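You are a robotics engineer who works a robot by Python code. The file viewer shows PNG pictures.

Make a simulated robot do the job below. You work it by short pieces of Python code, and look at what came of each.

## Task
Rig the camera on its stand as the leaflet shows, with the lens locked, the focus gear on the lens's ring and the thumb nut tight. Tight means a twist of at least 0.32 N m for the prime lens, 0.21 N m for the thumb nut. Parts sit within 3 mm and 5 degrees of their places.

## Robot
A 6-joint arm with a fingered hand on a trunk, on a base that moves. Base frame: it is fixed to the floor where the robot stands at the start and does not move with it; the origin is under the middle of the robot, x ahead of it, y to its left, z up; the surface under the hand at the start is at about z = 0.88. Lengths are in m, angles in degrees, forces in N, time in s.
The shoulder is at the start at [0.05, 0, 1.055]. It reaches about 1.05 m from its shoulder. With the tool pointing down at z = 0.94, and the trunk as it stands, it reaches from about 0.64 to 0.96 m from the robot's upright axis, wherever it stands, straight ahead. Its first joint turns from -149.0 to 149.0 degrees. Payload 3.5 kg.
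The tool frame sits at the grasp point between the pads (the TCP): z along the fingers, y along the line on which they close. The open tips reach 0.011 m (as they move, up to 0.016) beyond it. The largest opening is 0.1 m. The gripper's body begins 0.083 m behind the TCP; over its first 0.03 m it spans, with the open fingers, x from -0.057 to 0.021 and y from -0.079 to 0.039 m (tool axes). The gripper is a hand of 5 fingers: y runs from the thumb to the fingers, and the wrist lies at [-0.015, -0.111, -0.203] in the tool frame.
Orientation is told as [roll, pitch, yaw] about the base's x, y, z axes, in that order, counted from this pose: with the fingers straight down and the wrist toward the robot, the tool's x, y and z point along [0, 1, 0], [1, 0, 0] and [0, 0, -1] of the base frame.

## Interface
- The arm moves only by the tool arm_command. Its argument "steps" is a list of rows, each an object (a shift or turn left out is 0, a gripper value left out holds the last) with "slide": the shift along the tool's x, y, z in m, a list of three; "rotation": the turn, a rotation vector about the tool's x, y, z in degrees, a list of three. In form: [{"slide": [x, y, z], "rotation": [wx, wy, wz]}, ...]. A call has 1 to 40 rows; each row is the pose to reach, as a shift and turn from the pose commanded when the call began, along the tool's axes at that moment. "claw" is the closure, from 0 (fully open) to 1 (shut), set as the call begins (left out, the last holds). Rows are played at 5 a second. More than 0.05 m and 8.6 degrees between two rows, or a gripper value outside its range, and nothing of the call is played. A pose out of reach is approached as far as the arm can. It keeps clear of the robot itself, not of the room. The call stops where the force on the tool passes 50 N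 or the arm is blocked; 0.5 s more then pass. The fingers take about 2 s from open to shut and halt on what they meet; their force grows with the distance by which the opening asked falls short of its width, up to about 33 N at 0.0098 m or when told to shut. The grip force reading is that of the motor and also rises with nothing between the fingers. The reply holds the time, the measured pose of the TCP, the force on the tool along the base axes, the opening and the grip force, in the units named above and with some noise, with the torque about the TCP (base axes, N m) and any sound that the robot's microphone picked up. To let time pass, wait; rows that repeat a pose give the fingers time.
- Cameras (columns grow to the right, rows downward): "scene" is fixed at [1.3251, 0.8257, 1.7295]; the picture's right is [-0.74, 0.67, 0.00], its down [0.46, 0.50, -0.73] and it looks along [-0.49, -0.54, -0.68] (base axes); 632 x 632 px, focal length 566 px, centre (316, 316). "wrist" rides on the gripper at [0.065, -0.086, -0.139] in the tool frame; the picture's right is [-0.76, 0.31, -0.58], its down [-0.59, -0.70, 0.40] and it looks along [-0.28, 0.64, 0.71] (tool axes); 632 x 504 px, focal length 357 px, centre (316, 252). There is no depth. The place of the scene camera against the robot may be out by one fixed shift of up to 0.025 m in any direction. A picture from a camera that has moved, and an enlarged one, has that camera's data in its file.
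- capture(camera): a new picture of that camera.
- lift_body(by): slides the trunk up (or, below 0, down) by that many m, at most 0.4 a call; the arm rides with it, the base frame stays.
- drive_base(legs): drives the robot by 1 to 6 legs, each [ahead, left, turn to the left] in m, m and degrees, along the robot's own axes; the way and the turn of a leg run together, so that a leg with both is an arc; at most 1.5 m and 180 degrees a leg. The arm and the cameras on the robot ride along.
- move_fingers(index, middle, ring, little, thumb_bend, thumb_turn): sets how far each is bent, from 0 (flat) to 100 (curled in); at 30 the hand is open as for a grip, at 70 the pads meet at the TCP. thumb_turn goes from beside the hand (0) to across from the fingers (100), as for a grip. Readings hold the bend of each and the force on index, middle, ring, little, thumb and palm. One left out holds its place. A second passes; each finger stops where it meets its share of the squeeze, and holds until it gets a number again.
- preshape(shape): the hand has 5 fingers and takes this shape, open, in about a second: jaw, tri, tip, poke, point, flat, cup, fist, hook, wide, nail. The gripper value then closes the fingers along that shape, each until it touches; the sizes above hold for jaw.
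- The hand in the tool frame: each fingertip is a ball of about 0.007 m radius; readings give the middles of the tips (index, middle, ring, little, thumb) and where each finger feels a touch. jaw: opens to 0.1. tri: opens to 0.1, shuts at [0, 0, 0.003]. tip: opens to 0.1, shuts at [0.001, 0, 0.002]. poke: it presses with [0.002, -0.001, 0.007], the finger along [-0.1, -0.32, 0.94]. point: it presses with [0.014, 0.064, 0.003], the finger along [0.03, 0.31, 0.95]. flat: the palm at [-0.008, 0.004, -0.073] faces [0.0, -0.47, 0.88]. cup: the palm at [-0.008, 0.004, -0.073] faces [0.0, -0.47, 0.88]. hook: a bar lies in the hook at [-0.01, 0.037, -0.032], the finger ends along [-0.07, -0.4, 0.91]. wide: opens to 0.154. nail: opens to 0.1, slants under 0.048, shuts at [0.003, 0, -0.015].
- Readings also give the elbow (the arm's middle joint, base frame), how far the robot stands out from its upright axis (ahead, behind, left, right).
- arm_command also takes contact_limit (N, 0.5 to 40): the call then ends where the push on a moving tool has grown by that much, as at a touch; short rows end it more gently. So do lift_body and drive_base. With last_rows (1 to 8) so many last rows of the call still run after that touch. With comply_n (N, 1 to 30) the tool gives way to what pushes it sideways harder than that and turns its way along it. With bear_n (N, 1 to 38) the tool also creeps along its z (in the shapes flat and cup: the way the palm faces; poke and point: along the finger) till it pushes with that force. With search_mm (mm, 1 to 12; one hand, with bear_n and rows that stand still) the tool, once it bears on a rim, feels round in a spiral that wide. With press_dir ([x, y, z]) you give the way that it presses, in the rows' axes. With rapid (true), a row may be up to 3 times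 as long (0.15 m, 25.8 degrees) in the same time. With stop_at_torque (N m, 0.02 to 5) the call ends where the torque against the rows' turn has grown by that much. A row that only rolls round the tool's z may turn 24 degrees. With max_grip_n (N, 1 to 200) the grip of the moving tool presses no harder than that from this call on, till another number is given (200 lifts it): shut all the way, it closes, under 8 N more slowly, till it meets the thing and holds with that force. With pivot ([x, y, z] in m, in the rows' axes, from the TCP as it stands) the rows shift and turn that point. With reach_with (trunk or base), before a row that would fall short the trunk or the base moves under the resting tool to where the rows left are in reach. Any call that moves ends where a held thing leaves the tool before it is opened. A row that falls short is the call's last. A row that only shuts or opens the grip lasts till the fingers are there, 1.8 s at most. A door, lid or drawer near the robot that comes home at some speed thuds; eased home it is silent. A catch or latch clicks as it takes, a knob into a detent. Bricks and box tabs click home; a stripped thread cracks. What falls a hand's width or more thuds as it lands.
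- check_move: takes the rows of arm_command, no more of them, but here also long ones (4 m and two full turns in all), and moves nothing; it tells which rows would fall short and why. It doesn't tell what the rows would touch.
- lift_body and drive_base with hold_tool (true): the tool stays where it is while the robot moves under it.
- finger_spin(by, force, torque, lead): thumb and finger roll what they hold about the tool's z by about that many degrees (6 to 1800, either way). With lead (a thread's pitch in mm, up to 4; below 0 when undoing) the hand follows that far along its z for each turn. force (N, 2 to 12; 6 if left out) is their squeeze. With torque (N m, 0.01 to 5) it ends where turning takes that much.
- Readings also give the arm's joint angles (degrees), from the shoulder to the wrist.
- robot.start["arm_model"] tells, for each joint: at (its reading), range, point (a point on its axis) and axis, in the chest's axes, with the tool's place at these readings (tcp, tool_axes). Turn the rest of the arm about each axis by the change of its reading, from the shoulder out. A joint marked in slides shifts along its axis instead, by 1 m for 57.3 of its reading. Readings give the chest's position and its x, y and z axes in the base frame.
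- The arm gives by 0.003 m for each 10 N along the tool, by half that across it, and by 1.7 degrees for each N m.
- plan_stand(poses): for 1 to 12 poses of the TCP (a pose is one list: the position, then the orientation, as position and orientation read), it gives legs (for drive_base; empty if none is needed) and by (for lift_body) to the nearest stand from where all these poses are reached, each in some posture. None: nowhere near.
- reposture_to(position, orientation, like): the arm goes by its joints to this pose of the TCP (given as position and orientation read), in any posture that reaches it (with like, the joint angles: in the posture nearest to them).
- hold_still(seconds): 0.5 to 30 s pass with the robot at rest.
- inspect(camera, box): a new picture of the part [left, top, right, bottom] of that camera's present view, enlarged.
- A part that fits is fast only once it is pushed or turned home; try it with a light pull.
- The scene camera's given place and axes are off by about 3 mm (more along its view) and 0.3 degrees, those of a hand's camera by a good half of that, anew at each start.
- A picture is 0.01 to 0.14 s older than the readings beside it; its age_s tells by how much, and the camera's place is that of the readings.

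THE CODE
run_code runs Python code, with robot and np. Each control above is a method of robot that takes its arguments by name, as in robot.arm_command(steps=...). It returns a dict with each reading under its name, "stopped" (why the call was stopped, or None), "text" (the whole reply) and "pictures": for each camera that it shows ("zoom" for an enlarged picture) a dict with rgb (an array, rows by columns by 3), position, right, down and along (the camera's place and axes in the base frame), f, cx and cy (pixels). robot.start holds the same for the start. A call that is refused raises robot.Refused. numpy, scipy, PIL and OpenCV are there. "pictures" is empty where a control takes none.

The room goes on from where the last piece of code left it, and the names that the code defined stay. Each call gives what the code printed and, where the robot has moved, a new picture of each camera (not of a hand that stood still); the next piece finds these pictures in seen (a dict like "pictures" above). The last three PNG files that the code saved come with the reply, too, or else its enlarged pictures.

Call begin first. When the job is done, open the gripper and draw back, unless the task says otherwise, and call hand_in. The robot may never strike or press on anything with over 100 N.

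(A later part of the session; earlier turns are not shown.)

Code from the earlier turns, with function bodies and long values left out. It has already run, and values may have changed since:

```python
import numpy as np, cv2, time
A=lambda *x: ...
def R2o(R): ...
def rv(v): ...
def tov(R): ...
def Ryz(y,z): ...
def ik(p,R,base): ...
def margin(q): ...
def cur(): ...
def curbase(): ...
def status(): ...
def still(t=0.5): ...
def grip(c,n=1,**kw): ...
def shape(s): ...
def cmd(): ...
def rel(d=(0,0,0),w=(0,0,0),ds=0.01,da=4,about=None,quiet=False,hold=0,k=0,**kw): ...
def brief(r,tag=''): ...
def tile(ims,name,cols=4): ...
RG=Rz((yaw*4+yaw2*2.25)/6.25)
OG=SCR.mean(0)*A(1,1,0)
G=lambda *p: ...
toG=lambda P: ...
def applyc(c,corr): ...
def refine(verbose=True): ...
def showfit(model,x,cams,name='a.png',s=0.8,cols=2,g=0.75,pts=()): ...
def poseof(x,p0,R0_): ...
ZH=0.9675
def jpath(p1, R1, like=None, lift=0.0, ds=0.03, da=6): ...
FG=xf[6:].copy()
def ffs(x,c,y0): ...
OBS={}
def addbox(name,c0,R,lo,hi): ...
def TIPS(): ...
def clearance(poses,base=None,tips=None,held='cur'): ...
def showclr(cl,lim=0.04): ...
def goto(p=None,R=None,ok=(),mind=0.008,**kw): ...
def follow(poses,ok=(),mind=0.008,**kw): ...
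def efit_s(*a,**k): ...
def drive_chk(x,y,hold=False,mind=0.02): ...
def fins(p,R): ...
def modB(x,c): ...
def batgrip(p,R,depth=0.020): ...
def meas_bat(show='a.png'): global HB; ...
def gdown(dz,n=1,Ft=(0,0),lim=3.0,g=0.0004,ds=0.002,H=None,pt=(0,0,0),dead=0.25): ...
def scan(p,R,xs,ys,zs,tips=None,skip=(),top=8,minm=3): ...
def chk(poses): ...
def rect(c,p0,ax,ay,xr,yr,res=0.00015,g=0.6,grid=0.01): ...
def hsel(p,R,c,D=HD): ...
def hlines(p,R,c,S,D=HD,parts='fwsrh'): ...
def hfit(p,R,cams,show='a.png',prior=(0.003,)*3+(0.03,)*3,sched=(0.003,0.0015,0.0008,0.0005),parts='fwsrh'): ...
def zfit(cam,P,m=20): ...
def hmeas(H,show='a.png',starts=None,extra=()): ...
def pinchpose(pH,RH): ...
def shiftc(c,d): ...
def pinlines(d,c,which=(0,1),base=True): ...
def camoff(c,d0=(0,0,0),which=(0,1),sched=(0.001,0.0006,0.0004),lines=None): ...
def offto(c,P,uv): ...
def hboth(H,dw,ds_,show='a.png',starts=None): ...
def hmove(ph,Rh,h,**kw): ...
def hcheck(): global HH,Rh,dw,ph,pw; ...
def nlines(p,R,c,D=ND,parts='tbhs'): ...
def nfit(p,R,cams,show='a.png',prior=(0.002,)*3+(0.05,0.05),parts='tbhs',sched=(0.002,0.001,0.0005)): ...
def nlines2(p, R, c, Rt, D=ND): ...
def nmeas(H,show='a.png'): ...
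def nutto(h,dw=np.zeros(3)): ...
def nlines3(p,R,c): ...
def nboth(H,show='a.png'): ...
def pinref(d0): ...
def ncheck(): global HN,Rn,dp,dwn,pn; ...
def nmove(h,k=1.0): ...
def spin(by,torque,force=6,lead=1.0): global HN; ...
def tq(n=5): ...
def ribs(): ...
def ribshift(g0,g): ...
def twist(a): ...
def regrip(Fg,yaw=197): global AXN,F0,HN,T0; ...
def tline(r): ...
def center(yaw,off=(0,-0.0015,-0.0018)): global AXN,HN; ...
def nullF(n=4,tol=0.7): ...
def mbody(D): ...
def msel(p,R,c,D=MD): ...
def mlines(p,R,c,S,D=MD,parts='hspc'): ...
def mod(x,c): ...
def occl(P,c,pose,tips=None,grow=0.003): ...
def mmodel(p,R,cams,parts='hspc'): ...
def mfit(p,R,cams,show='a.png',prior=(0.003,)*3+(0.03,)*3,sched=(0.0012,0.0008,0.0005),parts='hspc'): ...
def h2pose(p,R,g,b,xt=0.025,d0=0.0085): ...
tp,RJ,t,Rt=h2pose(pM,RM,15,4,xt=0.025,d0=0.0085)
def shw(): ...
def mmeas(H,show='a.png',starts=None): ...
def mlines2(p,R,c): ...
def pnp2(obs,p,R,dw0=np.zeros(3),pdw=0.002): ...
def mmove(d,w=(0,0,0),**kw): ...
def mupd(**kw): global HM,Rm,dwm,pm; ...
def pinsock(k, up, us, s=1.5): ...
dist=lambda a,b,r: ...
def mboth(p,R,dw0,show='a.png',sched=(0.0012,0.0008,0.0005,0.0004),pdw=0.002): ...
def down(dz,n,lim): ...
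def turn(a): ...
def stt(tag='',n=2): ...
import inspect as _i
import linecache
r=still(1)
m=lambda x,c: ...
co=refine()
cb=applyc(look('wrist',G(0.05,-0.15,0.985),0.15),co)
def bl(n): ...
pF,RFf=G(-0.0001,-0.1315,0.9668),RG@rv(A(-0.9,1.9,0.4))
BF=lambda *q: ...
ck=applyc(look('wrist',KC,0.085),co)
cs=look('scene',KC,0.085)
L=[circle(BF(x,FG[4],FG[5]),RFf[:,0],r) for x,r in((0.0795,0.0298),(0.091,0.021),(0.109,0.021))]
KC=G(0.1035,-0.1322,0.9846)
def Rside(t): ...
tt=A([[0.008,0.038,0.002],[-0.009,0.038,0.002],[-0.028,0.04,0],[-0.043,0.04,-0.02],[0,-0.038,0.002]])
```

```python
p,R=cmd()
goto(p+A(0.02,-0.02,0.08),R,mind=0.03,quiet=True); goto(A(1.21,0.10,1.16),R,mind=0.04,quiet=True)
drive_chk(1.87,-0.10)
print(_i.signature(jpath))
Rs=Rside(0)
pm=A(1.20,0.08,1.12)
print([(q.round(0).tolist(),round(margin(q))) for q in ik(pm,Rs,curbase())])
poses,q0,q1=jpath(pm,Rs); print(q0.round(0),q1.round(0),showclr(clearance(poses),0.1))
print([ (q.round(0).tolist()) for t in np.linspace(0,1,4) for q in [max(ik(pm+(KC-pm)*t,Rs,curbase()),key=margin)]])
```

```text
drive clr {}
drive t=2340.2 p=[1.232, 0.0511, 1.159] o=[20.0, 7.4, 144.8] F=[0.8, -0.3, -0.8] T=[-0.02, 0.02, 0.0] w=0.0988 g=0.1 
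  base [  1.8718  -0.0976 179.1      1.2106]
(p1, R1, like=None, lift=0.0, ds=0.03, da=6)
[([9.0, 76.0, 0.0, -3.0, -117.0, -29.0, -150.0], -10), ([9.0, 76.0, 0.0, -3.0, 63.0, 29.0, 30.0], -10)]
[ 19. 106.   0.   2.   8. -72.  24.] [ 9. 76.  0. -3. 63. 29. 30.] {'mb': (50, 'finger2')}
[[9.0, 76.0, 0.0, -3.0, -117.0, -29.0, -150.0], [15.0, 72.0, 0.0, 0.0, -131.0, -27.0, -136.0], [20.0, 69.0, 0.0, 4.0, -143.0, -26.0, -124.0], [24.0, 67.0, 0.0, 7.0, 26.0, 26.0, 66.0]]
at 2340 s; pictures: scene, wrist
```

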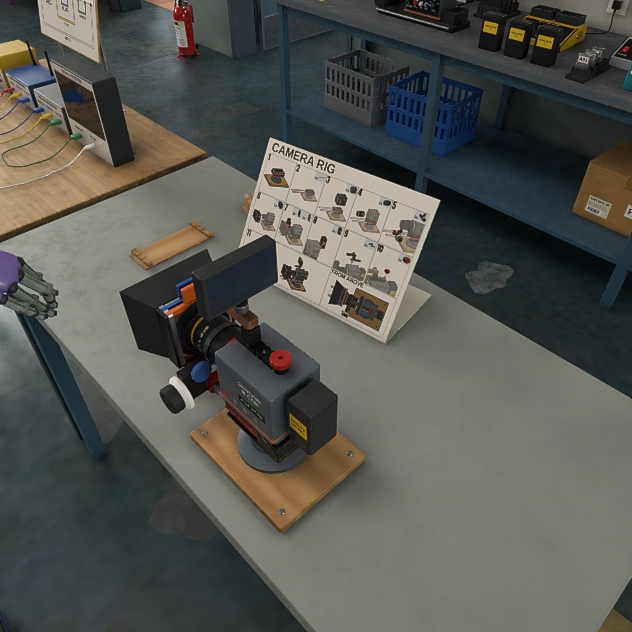

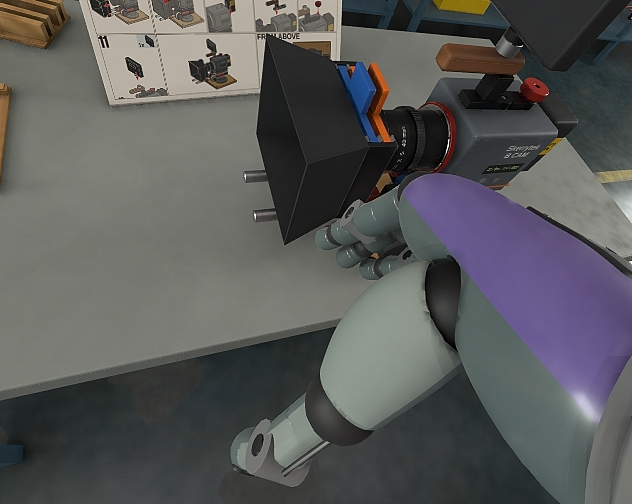

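```python
drive_chk(1.87,-0.24)
for pm in [A(1.17,0.02,1.08),A(1.19,0.12,1.06),A(1.12,-0.06,1.10)]:
    poses,q0,q1=jpath(pm,Rs); print(pm,q0.round(0),q1.round(0),round(margin(q1)),showclr(clearance(poses),0.12))
for P_ in (A(1.19,0.12,1.06),G(0.19,-0.132,0.985),KC): print([(q.round(0).tolist(),round(margin(q))) for q in ik(P_,Rs,curbase())])
```

```text
drive clr {}
drive t=2341.9 p=[1.2302, -0.0927, 1.1595] o=[20.0, 7.4, 144.9] F=[0.8, -0.9, -0.4] T=[-0.01, -0.02, -0.01] w=0.0988 g=0.0 
  base [  1.8699  -0.2406 179.       1.2111]
[1.17 0.02 1.08] [ 18. 106.   0.   2.   8. -73.  23.] [18. 73.  0.  1. 44. 23. 48.] 3 {'mb': (61, 'finger1')}
[1.19 0.12 1.06] [ 18. 106.   0.   2.   8. -73.  23.] [30. 71.  0.  2. 14. 19. 77.] 10 {'mb': (45, 'finger0'), 'knob': (73, 'finger2'), 'disc': (87, 'finger2'), 'stage': (89, 'finger0'), 'ff': (101, 'finger1')}
[ 1.12 -0.06  1.1 ] [ 18. 106.   0.   2.   8. -73.  23.] [ 8. 76.  0.  2. 64. 30. 29.] 8 {'mb': (95, 'finger1')}
[([30.0, 71.0, 0.0, 2.0, -166.0, -19.0, -103.0], -2), ([30.0, 71.0, 0.0, 2.0, 14.0, 19.0, 77.0], 10)]
[([41.0, 67.0, 0.0, 8.0, 164.0, -24.0, -75.0], 0), ([41.0, 67.0, 0.0, 8.0, -16.0, 24.0, 105.0], 29)]
[([35.0, 69.0, 0.0, 11.0, 177.0, -21.0, -87.0], -13), ([35.0, 69.0, 0.0, 11.0, -3.0, 21.0, 93.0], 31)]
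at 2342 s; pictures: scene, wrist
```

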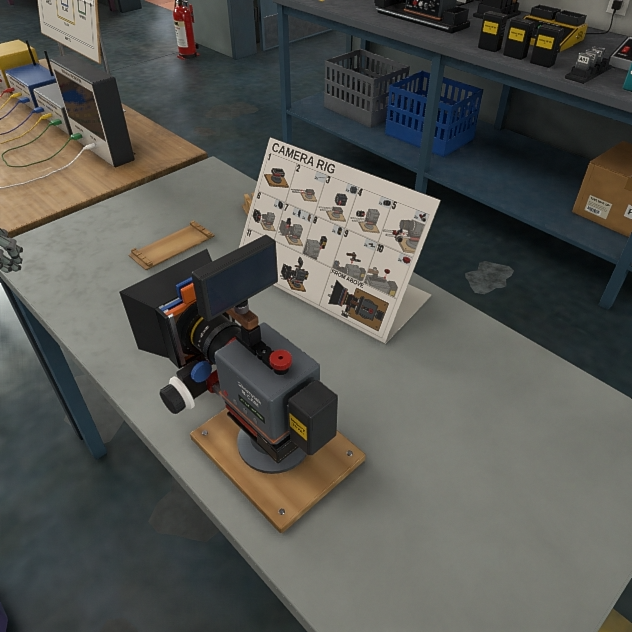

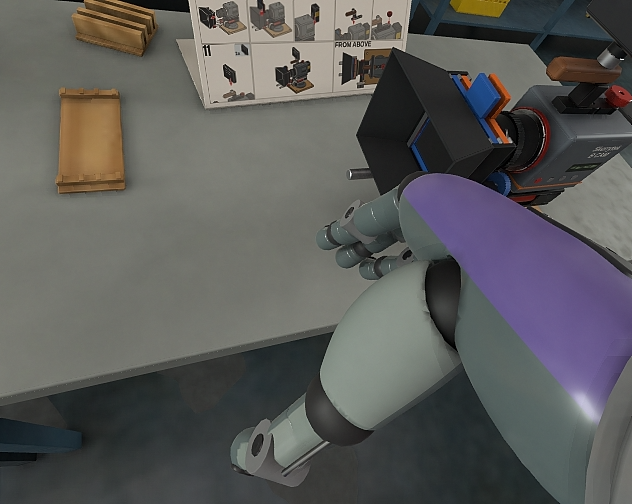

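```python
poses,q0,q1=jpath(A(1.195,0.12,1.06),Rs); follow(poses,mind=0.03); status()
shape('tri'); r=grip(0.30,n=3,max_grip_n=20); print(TIPS().round(4),r['opening'])
goto(G(0.19,-0.1322,0.9846),Rs,mind=0.02); goto(G(0.155,-0.1322,0.9846),Rs,mind=0.01,ds=0.008); still(0.5); status()
co=refine(False)
ck=applyc(look('wrist',KC,0.12),co); cs=look('scene',KC+RG@A(0.015,0,0),0.16)
L=[circle(G(x,-0.1322,0.9846-(x-0.1035)*0.033),RFf[:,0],r) for x,r in((0.0795,0.0298),(0.092,0.023),(0.113,0.021))]
tp=cur()[0]+TIPS()@cur()[1].T
tile([draw(bright(c,.6),None,L+[circle(t,c['position']-t,0.007) for t in tp]) for c in(ck,cs)],'a.png',2)
```

```text
{}
17 rows; sweep [ 1.1226 -0.1559  1.002 ] [1.3477 0.1905 1.3353] margin 2.9
follow t=2346.3 p=[1.1949, 0.1201, 1.0602] o=[89.7, 0.0, 91.9] F=[-0.1, 0.5, 0.5] T=[-0.02, -0.01, -0.02] w=0.0988 g=0.0 
q [30.6, 71.5, 0.0, 2.2, 11.9, 18.8, 78.6] base [  1.8699  -0.2403 179.       1.2105] ff [0.1, 0.1, 0.0, 0.0, 0.1, 0.1] bend [30.0, 30.0, 29.0, 30.0, 28.0, 98.0] jaw
grip t=2348.8 p=[1.1949, 0.1202, 1.0602] o=[89.7, 0.0, 91.9] F=[-0.06, -0.02, 0.03] T=[0.01, -0.03, 0.01] w=0.0683 g=0.0 
  ff [0.0, 0.0, 0.0, 0.1, 0.1, 0.0]
Traceback (most recent call last):
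  File "code350", line 2, in <module>
    shape('tri'); r=grip(0.30,n=3,max_grip_n=20); print(TIPS().round(4),r['opening'])
                                                                        ~^^^^^^^^^^^
KeyError: 'opening'
at 2349 s; pictures: scene, wrist
```

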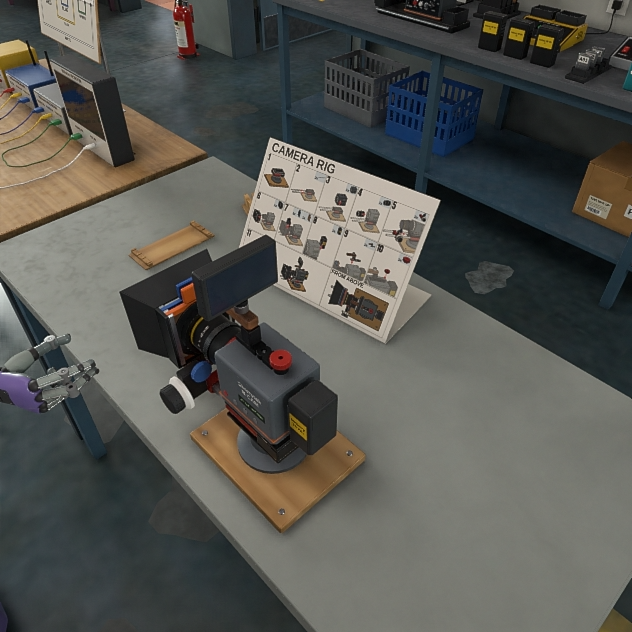

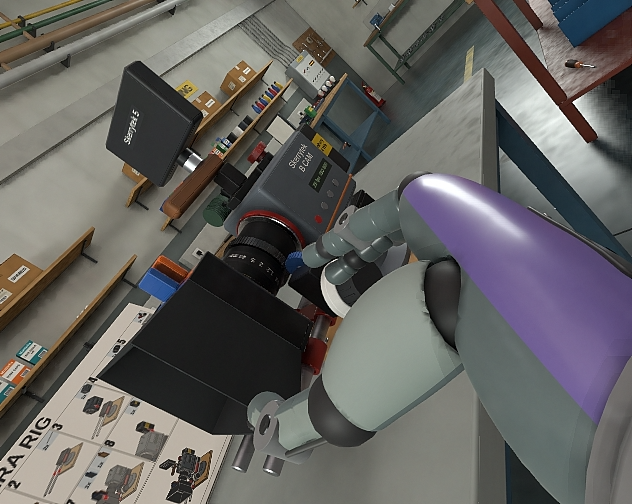

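```python
print(TIPS().round(4))
goto(G(0.19,-0.1322,0.9846),Rs,mind=0.02); goto(G(0.145,-0.1322,0.9846),Rs,mind=0.01,ds=0.008); still(0.5); status()
co=refine(False)
ck=applyc(look('wrist',KC,0.12),co); cs=look('scene',KC+RG@A(0.015,0,0),0.16)
L=[circle(G(x,-0.1322,0.9846-(x-0.1035)*0.033),RFf[:,0],r) for x,r in((0.0795,0.0298),(0.092,0.023),(0.113,0.021))]
tp=cur()[0]+TIPS()@cur()[1].T
tile([draw(bright(c,.6),None,L+[circle(t,c['position']-t,0.007) for t in tp]) for c in(ck,cs)],'a.png',2)
print(co)
```

```text
[[ 0.0085  0.042   0.0042]
 [-0.0089  0.0421  0.0031]
 [-0.0239 -0.016  -0.0409]
 [-0.0327 -0.0166 -0.0492]
 [-0.0004 -0.0429  0.0026]]
goto t=2350.7 p=[1.1949, 0.2408, 0.9841] o=[90.1, 0.4, 91.5] F=[-0.3, -0.5, -0.2] T=[-0.01, 0.01, -0.01] w=0.0683 g=0.1 
goto t=2352.6 p=[1.1515, 0.2402, 0.9837] o=[90.3, 0.0, 91.4] F=[1.3, 0.4, 0.7] T=[0.0, -0.03, -0.02] w=0.0683 g=0.0 
q [38.1, 67.8, 0.0, 9.3, -8.5, 22.9, 98.1] base [  1.8699  -0.2403 179.       1.2105] ff [0.0, 0.1, 0.0, 0.0, 0.1, 0.1] bend [43.0, 42.0, 94.0, 96.0, 42.0, 99.0] tri
None
at 2353 s; pictures: scene, wrist, a.png
```

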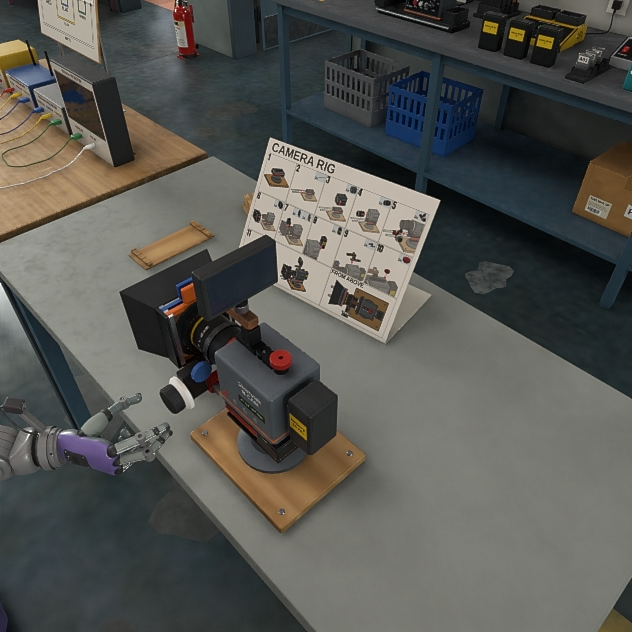

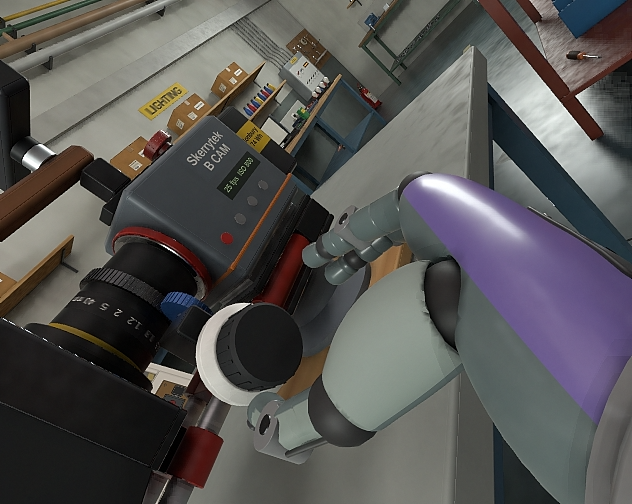

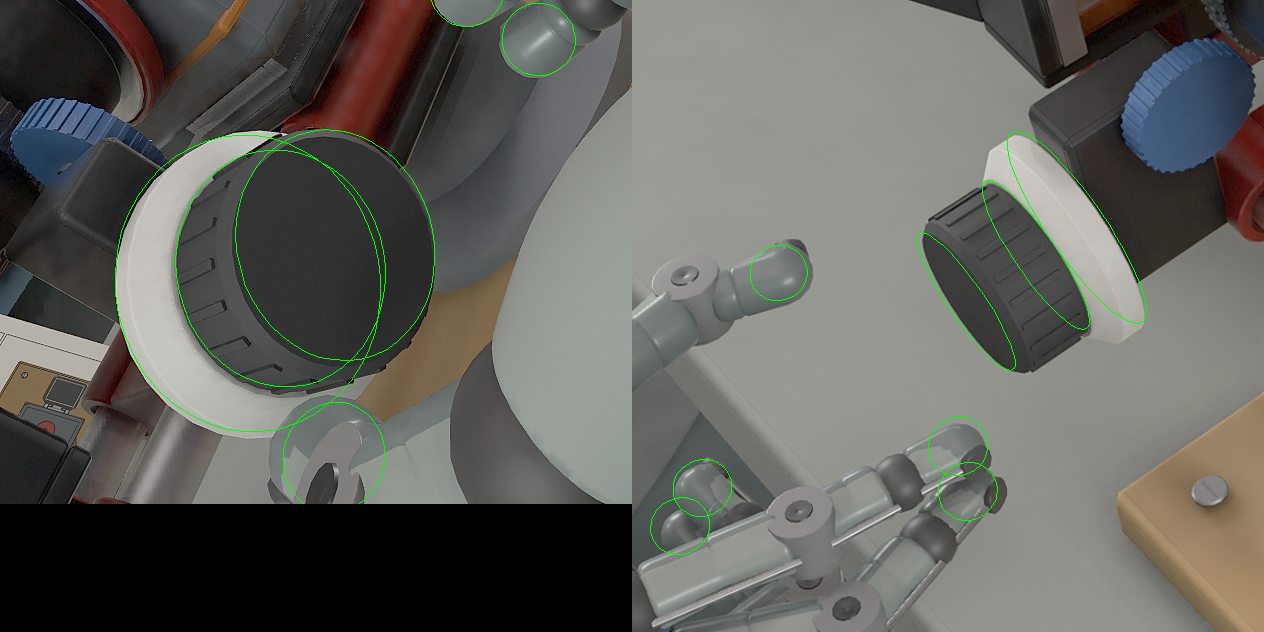

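```python
def ffq(show=None,y0=-0.1305):
    cams=[look('scene',G(0.04,-0.129,1.0),0.17)]
    m=lambda x,c: ffs(x,c,y0)
    x,n,N=efit_s(m,np.zeros(6),cams,sched=(0.003,0.0015,0.0007),prior=[.0005,.003,.0007,.02,.02,.02],thr=1.5); p,R=poseof(x,G(0,y0,ZH-0.001),RG)
    print('  FF',n,N,'clamp',(toG(p)*1000).round(1),'rot',tov(RG.T@R).round(2),'sleeve',round(toG(p+R@A(0.03,0,0))[1]*1000,1),'gear',(toG(p+R@FG[:3])*1000).round(1))
    if show: showfit(m,x,cams,show,s=1.2,g=.6,cols=1)
    return toG(p),R
ffq(); ffq()
r=goto(G(0.107,-0.1331,0.9843),Rs,ok=('knob','disc'),ds=0.004,contact_limit=2)
r=still(1.5); F0=A(r['mean force']); T0=A(r['torque']); print(F0,T0)
ffq()
r=grip(1,n=6,max_grip_n=4); r=still(1); brief(r); print(RG.T@(A(r['mean force'])-F0),TIPS().round(4)); ffq('a.png');
```

```text
FF 49 54 clamp [  -0.1 -131.7  966.9] rot [-0.92  1.91  0.43] sleeve -131.5 gear [  48.9 -113.2 1021.2]
  FF 49 54 clamp [  -0.1 -131.7  966.9] rot [-0.91  1.89  0.44] sleeve -131.5 gear [  48.9 -113.2 1021.3]
goto t=2355.8 p=[1.1132, 0.2365, 0.9833] o=[90.3, 0.0, 91.4] F=[-0.4, 0.0, -0.5] T=[0.02, 0.02, -0.01] w=0.0683 g=0.0 
[-0.12 -0.16  0.07] [0.   0.03 0.  ]
  FF 47 54 clamp [  -0.2 -131.6  966.9] rot [-1.05  1.86  0.19] sleeve -131.5 gear [  48.9 -113.1 1021.3]
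grip t=2359.9 p=[1.1134, 0.2369, 0.9833] o=[90.3, -0.1, 91.4] F=[-0.08, 0.58, 0.04] T=[0.02, 0.01, -0.04] w=0.0388 g=2.9 touch: [[0.0071, 0.0205, 0.0038], [-0.0068, 0.0202, 0.0036], -, -, [0.0005, -0.0237, 0.0023]]
  ff [1.1, 2.4, 0.0, 0.0, 2.8, 0.0]
 t=2360.9 p=[1.1134, 0.2369, 0.9832] o=[90.3, -0.1, 91.4] F=[0.16, 1.21, 0.23] T=[-0.01, -0.03, -0.07] w=0.0388 g=3.5 touch: [[0.0073, 0.0218, 0.0038], [-0.0067, 0.0199, 0.0038], -, -, [0.001, -0.0241, 0.0028]]
[0.3184 1.3616 0.16  ] [[ 0.0095  0.0261  0.004 ]
 [-0.0086  0.0247  0.0035]
 [-0.0227 -0.0177 -0.0501]
 [-0.0318 -0.0168 -0.0563]
 [ 0.0009 -0.0302  0.0027]]
  FF 50 54 clamp [  -0.1 -131.7  966.9] rot [-0.83  1.84  0.22] sleeve -131.6 gear [  49.  -113.4 1021.4]
at 2361 s; pictures: scene, wrist, a.png
```

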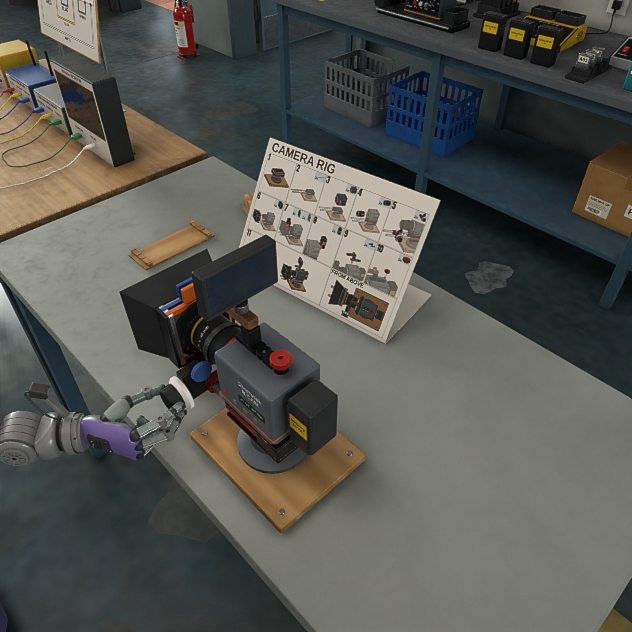

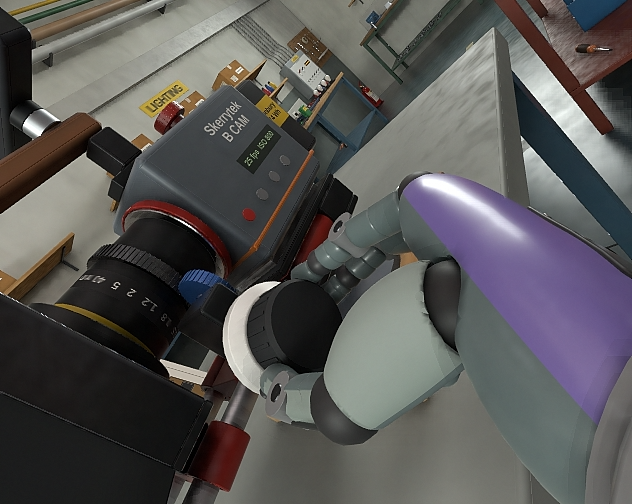

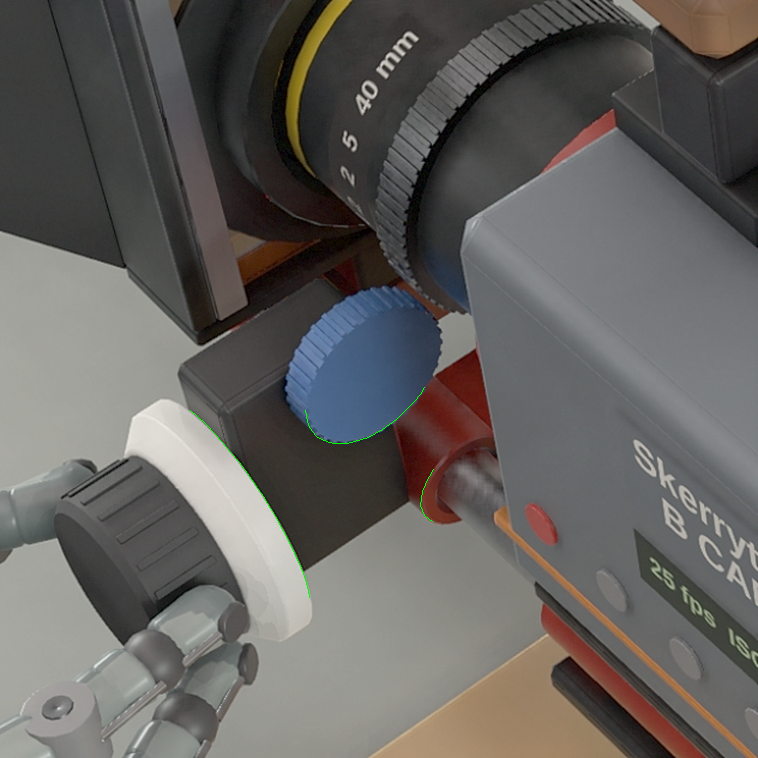

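```python
def fmv(d=(0,0,0),w=(0,0,0),q=True):
    r=rel(RG@A(d),RG@A(w),ds=0.001,hold=4,quiet=True); F=RG.T@(A(r.get('mean force',r['contact_force']))-F0)
    Ts=[A(r['torque'])]; r2=still(0.5); Ts.append(A(r2['torque'])); T=RG.T@np.mean(Ts,0)
    print('G',(toG(cmd()[0])*1000).round(1),'F',F.round(1),'T',T.round(2),r['stopped'] or '',[l for l in r['text'].split('\n') if 'heard' in l])
    if q: ffq()
    return F,T
fmv((0,0.001,0))
r=grip(1,n=4,max_grip_n=9); fmv()
r=grip(1,n=4,max_grip_n=14); F,T=fmv(); print(TIPS().round(4))
```

```text
G [ 106.9 -132.4  984. ] F [-0.  -0.1 -0.2] T [ 0.02  0.02 -0.02]  []
  FF 44 54 clamp [  -0.2 -131.6  966.8] rot [-0.99  1.83  0.3 ] sleeve -131.5 gear [  48.8 -113.1 1021.3]
grip t=2363.7 p=[1.1135, 0.2389, 0.9844] o=[90.3, -0.1, 91.4] F=[0.16, -0.22, -0.1] T=[0.02, -0.03, 0.04] w=0.0388 g=6.5 touch: [[0.0063, 0.0195, 0.0033], [-0.0068, 0.0215, 0.0043], -, -, [0.0006, -0.0233, 0.0031]]
  ff [3.0, 4.4, 0.0, 0.0, 7.1, 0.0]
G [ 106.9 -132.4  984. ] F [ 0.2  0.2 -0.1] T [0.04 0.   0.02]  []
  FF 46 54 clamp [  -0.2 -131.6  966.9] rot [-1.04  1.86  0.23] sleeve -131.5 gear [  48.9 -113.1 1021.3]
grip t=2366.7 p=[1.1135, 0.2389, 0.9845] o=[90.3, -0.1, 91.4] F=[-0.46, -0.09, 0.17] T=[0.06, 0.0, 0.03] w=0.0387 g=9.7 touch: [[0.0064, 0.0198, 0.0044], [-0.0065, 0.0194, 0.0042], -, -, [-0.0003, -0.0243, 0.0041]]
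  ff [4.1, 5.5, 0.0, 0.1, 9.2, 0.0]
G [ 106.9 -132.4  984. ] F [-0.2 -0.3  0.2] T [ 0.02 -0.03  0.02]  []
  FF 47 54 clamp [  -0.1 -131.6  966.9] rot [-1.    1.89  0.34] sleeve -131.4 gear [  48.9 -113.1 1021.3]
[[ 0.0074  0.0252  0.0037]
 [-0.0089  0.0239  0.004 ]
 [-0.0227 -0.0206 -0.0552]
 [-0.0315 -0.0172 -0.0624]
 [ 0.0005 -0.0302  0.0024]]
at 2368 s; pictures: scene, wrist, 3545_zoom.png, 3550_zoom.png, 3555_zoom.png
```

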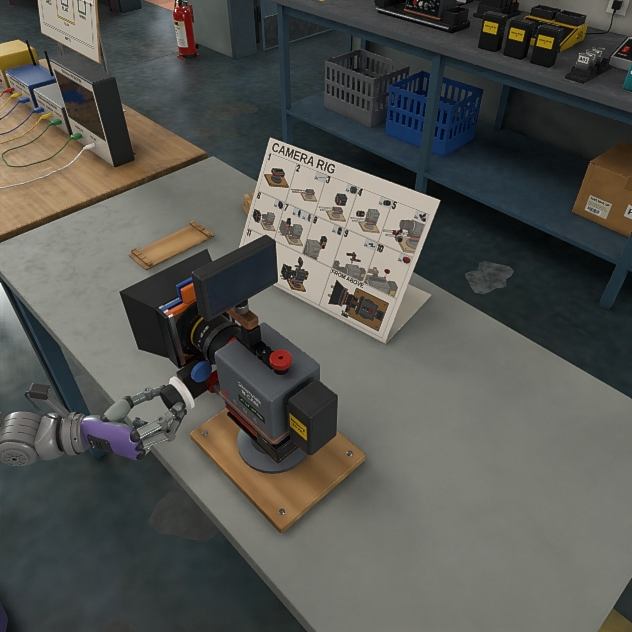

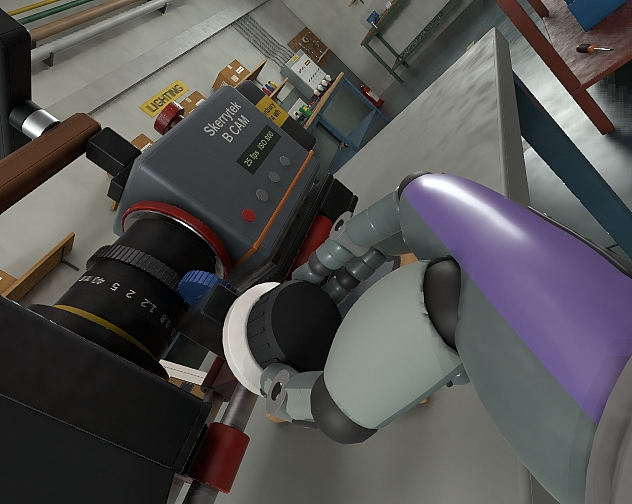

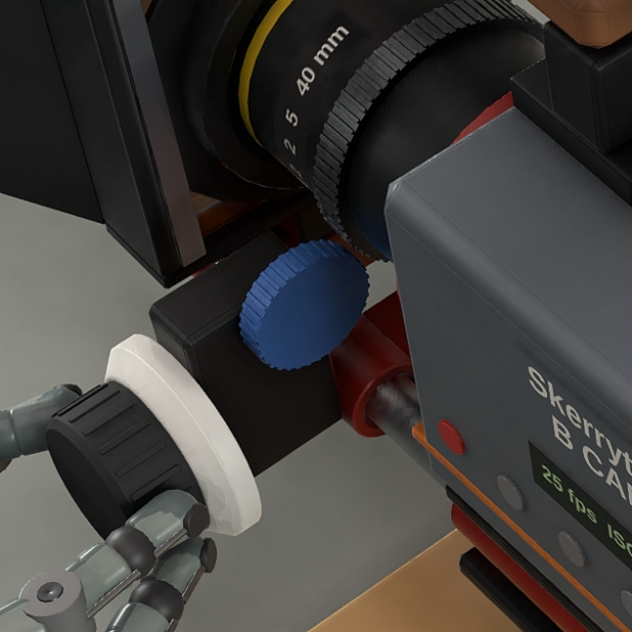

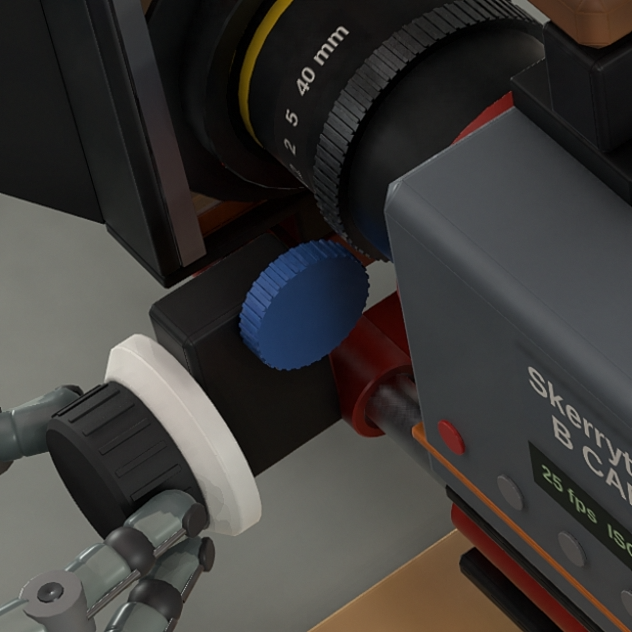

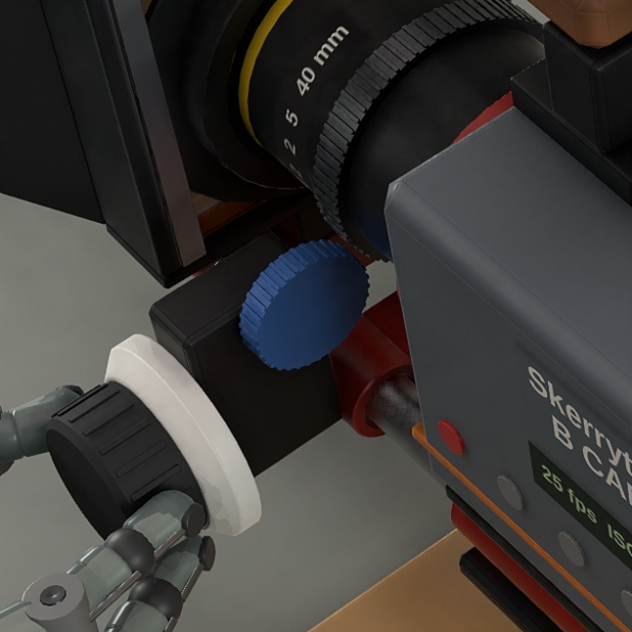

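```python
YAW=0
def fslide(n,dy=0.0007,dw=-0.7,target=-0.1292,lim=3.5):
    global YAW
    for i in range(n):
        F,T=fmv((0,dy,0),(0,0,dw),q=False); YAW+=dw
        p,R=ffq()
        if np.linalg.norm(F)>lim or p[1]>target: break
    print('yaw',YAW)
fslide(3)
```

```text
G [ 106.9 -131.7  984. ] F [ 0.2  0.4 -0.2] T [ 0.01 -0.01  0.04]  []
  FF 49 54 clamp [  -0.1 -131.7  966.9] rot [-0.87  1.9   0.34] sleeve -131.5 gear [  48.9 -113.3 1021.3]
G [ 106.9 -131.   984. ] F [ 0.6 -1.4 -0.2] T [0.04 0.   0.12]  []
  FF 44 54 clamp [  -0.3 -131.2  966.9] rot [-1.38  1.69  0.07] sleeve -131.2 gear [  48.6 -112.5 1021.3]
G [ 106.9 -130.3  984. ] F [ 0.6 -1.   0. ] T [-0.01  0.02  0.12]  []
  FF 44 54 clamp [  -0.3 -129.9  966.7] rot [-1.22  1.5  -0.3 ] sleeve -130.1 gear [  48.6 -111.7 1021.3]
yaw -2.0999999999999996
at 2373 s; pictures: scene, wrist, 3560_zoom.png, 3564_zoom.png, 3568_zoom.png
```

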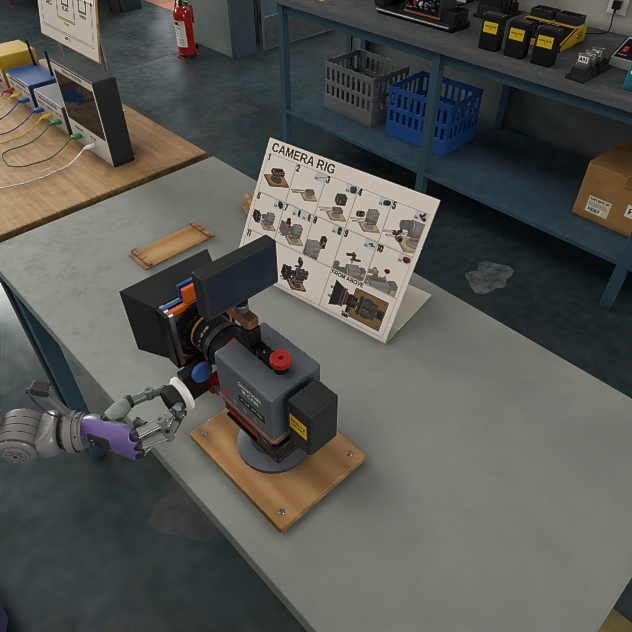

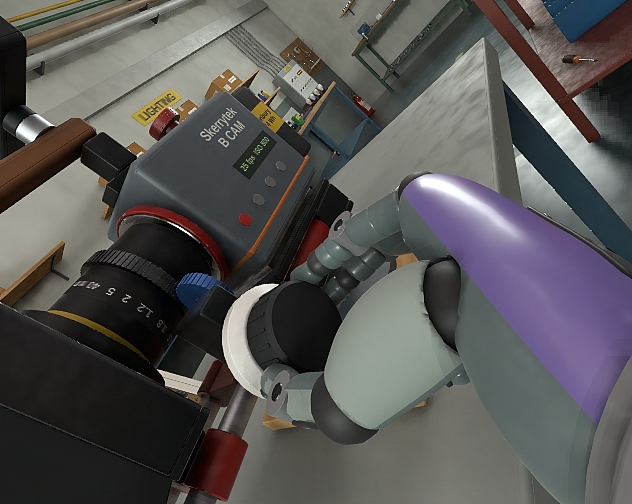

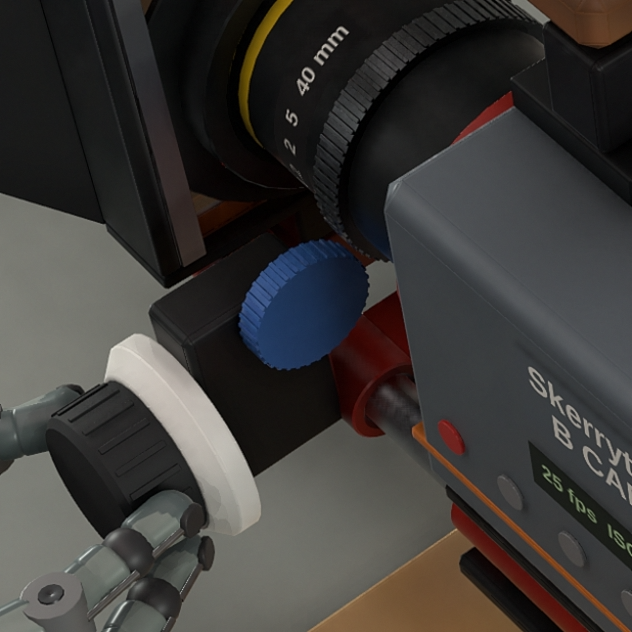

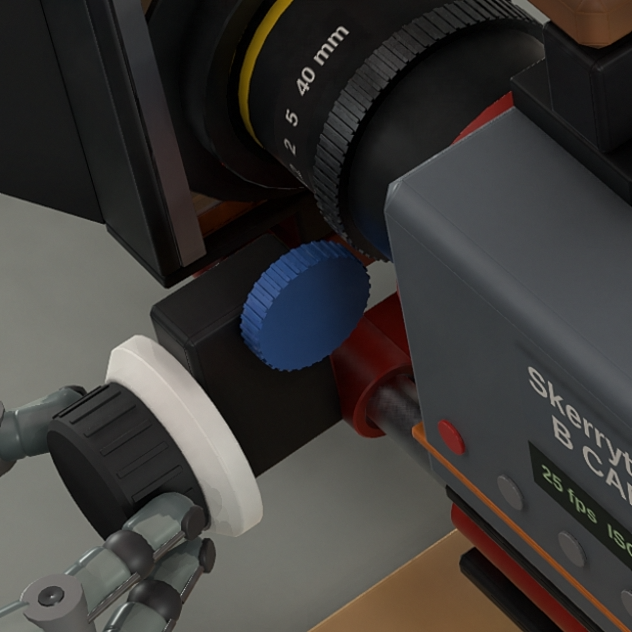

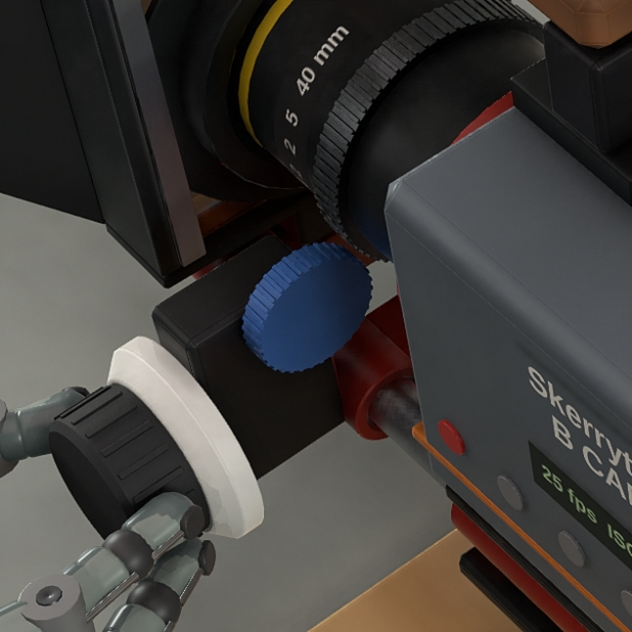

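```python
fslide(4,dy=0.0005,dw=0,target=-0.1290)
```

```text
G [ 106.9 -129.8  984. ] F [ 0.5 -1.4  0.1] T [-0.    0.    0.14]  []
  FF 47 54 clamp [  -0.1 -130.3  966.7] rot [-0.72  1.8   0.42] sleeve -130.1 gear [  48.9 -112.  1021.3]
G [ 106.9 -129.3  984. ] F [ 0.4 -1.6 -0.1] T [0.01 0.01 0.12]  []
  FF 49 54 clamp [  -0.2 -129.2  966.7] rot [-0.74  1.81  0.29] sleeve -129.1 gear [  48.8 -111.  1021.2]
G [ 106.9 -128.8  984. ] F [ 0.6 -1.  -0.1] T [-0.   -0.01  0.13]  []
  FF 45 54 clamp [  -0.2 -128.7  966.7] rot [-0.84  1.74  0.19] sleeve -128.6 gear [  48.8 -110.5 1021.2]
yaw -2.0999999999999996
at 2378 s; pictures: scene, wrist, 3573_zoom.png, 3577_zoom.png, 3581_zoom.png
```

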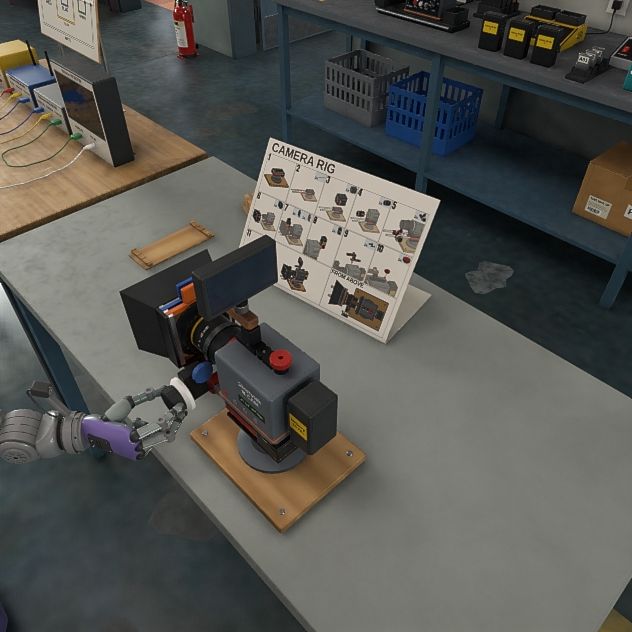

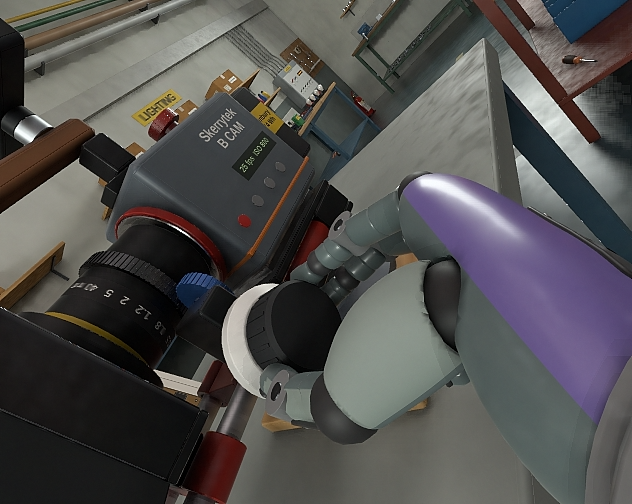

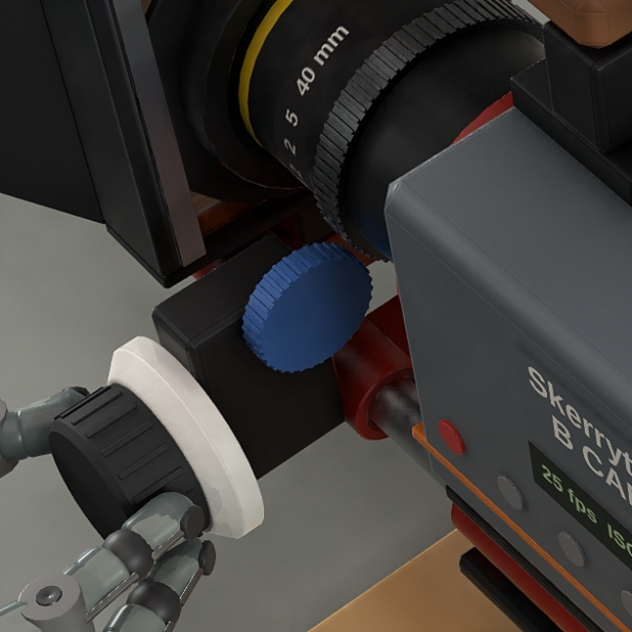

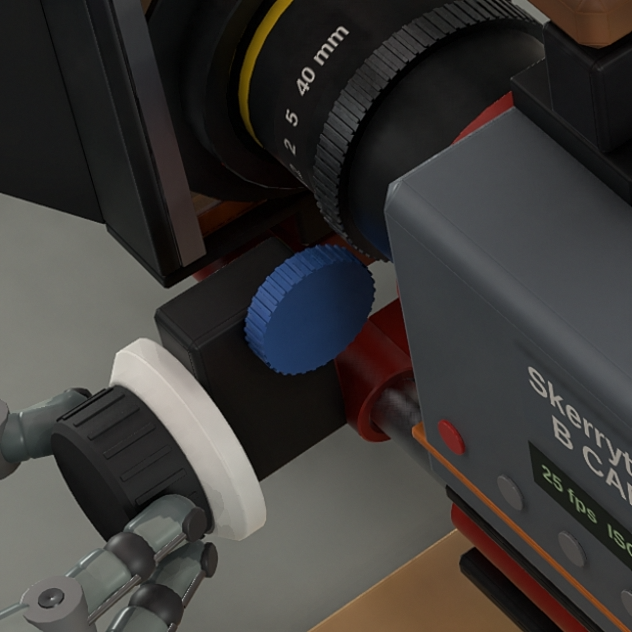

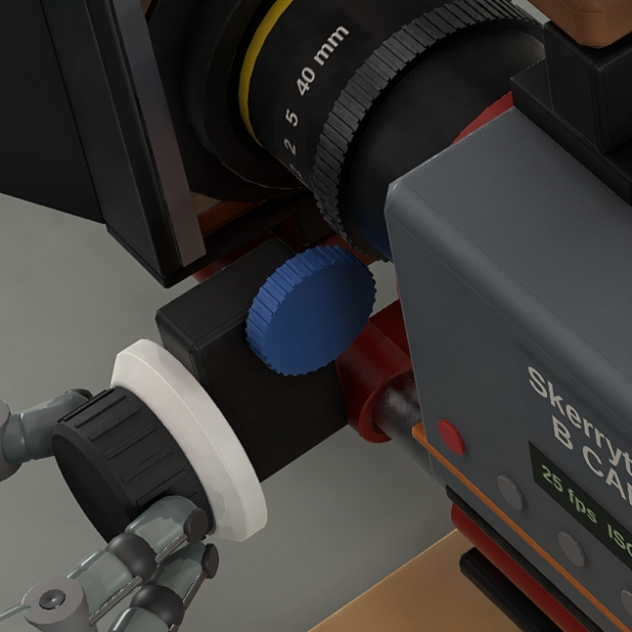

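```python
fmv((0,-0.0002,0),(0,0,0.9))
for f in (9,5,2):
    r=grip(1,n=3,max_grip_n=f); fmv()
r=grip(0.28,n=5,max_grip_n=20); ffq()
r=goto(G(0.15,-0.129,0.9846),Rs,ok=('knob','disc'),ds=0.004,contact_limit=2); goto(G(0.20,-0.13,0.99),Rs,mind=0.01,quiet=True); still(1); ffq('a.png');
```

```text
G [ 106.9 -129.   984. ] F [ 0.6 -0.8 -0. ] T [ 0.02 -0.01  0.04]  []
  FF 46 54 clamp [  -0.1 -128.7  966.7] rot [-0.76  1.84  0.32] sleeve -128.6 gear [  48.9 -110.4 1021.2]
grip t=2380.5 p=[1.1133, 0.2416, 0.984] o=[90.2, -0.2, 90.4] F=[-0.12, 0.09, 0.16] T=[0.04, -0.01, 0.07] w=0.0395 g=9.2 touch: [[0.0064, 0.0198, 0.0035], [-0.0065, 0.0186, 0.003], -, -, [0.0011, -0.0246, 0.0037]]
  ff [4.3, 5.9, 0.0, 0.0, 9.0, 0.0]
G [ 106.9 -129.   984. ] F [-0.2 -0.2 -0. ] T [0.03 0.02 0.06]  []
  FF 47 54 clamp [  -0.2 -128.7  966.7] rot [-0.78  1.86  0.21] sleeve -128.6 gear [  48.9 -110.5 1021.2]
grip t=2383.2 p=[1.1135, 0.2417, 0.984] o=[90.2, -0.1, 90.3] F=[0.03, 0.09, -0.06] T=[0.01, 0.01, 0.01] w=0.0382 g=3.9 touch: [[0.0067, 0.02, 0.0043], [-0.0071, 0.0198, 0.0037], -, -, [0.001, -0.0237, 0.0032]]
  ff [1.8, 3.1, 0.0, 0.0, 4.3, 0.0]
G [ 106.9 -129.   984. ] F [ 0.5 -0.3 -0.2] T [-0.    0.01  0.02]  []
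  FF 46 54 clamp [  -0.1 -128.7  966.7] rot [-0.7   1.85  0.35] sleeve -128.5 gear [  48.9 -110.5 1021.2]
grip t=2386.0 p=[1.1133, 0.2416, 0.9839] o=[90.2, -0.1, 90.3] F=[0.64, 0.0, 0.32] T=[0.0, 0.0, 0.03] w=0.0404 g=2.1 touch: [[0.0059, 0.0197, 0.0038], [-0.0066, 0.0201, 0.0048], -, -, [0.001, -0.0236, 0.0027]]
  ff [0.7, 2.1, 0.0, 0.0, 2.7, 0.1]
G [ 106.9 -129.   984. ] F [ 0.8 -0.2  0. ] T [-0.    0.02  0.02]  []
  FF 46 54 clamp [  -0.1 -128.7  966.7] rot [-0.78  1.85  0.29] sleeve -128.6 gear [  48.9 -110.5 1021.2]
grip t=2389.9 p=[1.1134, 0.2418, 0.984] o=[90.2, -0.1, 90.3] F=[0.08, 0.08, -0.09] T=[0.01, -0.01, 0.0] w=0.0718 g=0.1 
  ff [0.1, 0.0, 0.1, 0.1, 0.1, 0.1]
  FF 47 54 clamp [  -0.1 -128.8  966.7] rot [-0.75  1.88  0.4 ] sleeve -128.6 gear [  48.9 -110.5 1021.1]
goto t=2392.8 p=[1.1563, 0.2416, 0.9855] o=[90.1, -0.1, 91.8] F=[-0.7, -0.2, -0.2] T=[0.06, 0.0, -0.03] w=0.0718 g=0.0 
  FF 48 54 clamp [  -0.1 -128.8  966.7] rot [-0.74  1.9   0.38] sleeve -128.6 gear [  48.9 -110.5 1021.1]
at 2395 s; pictures: scene, wrist, a.png
```

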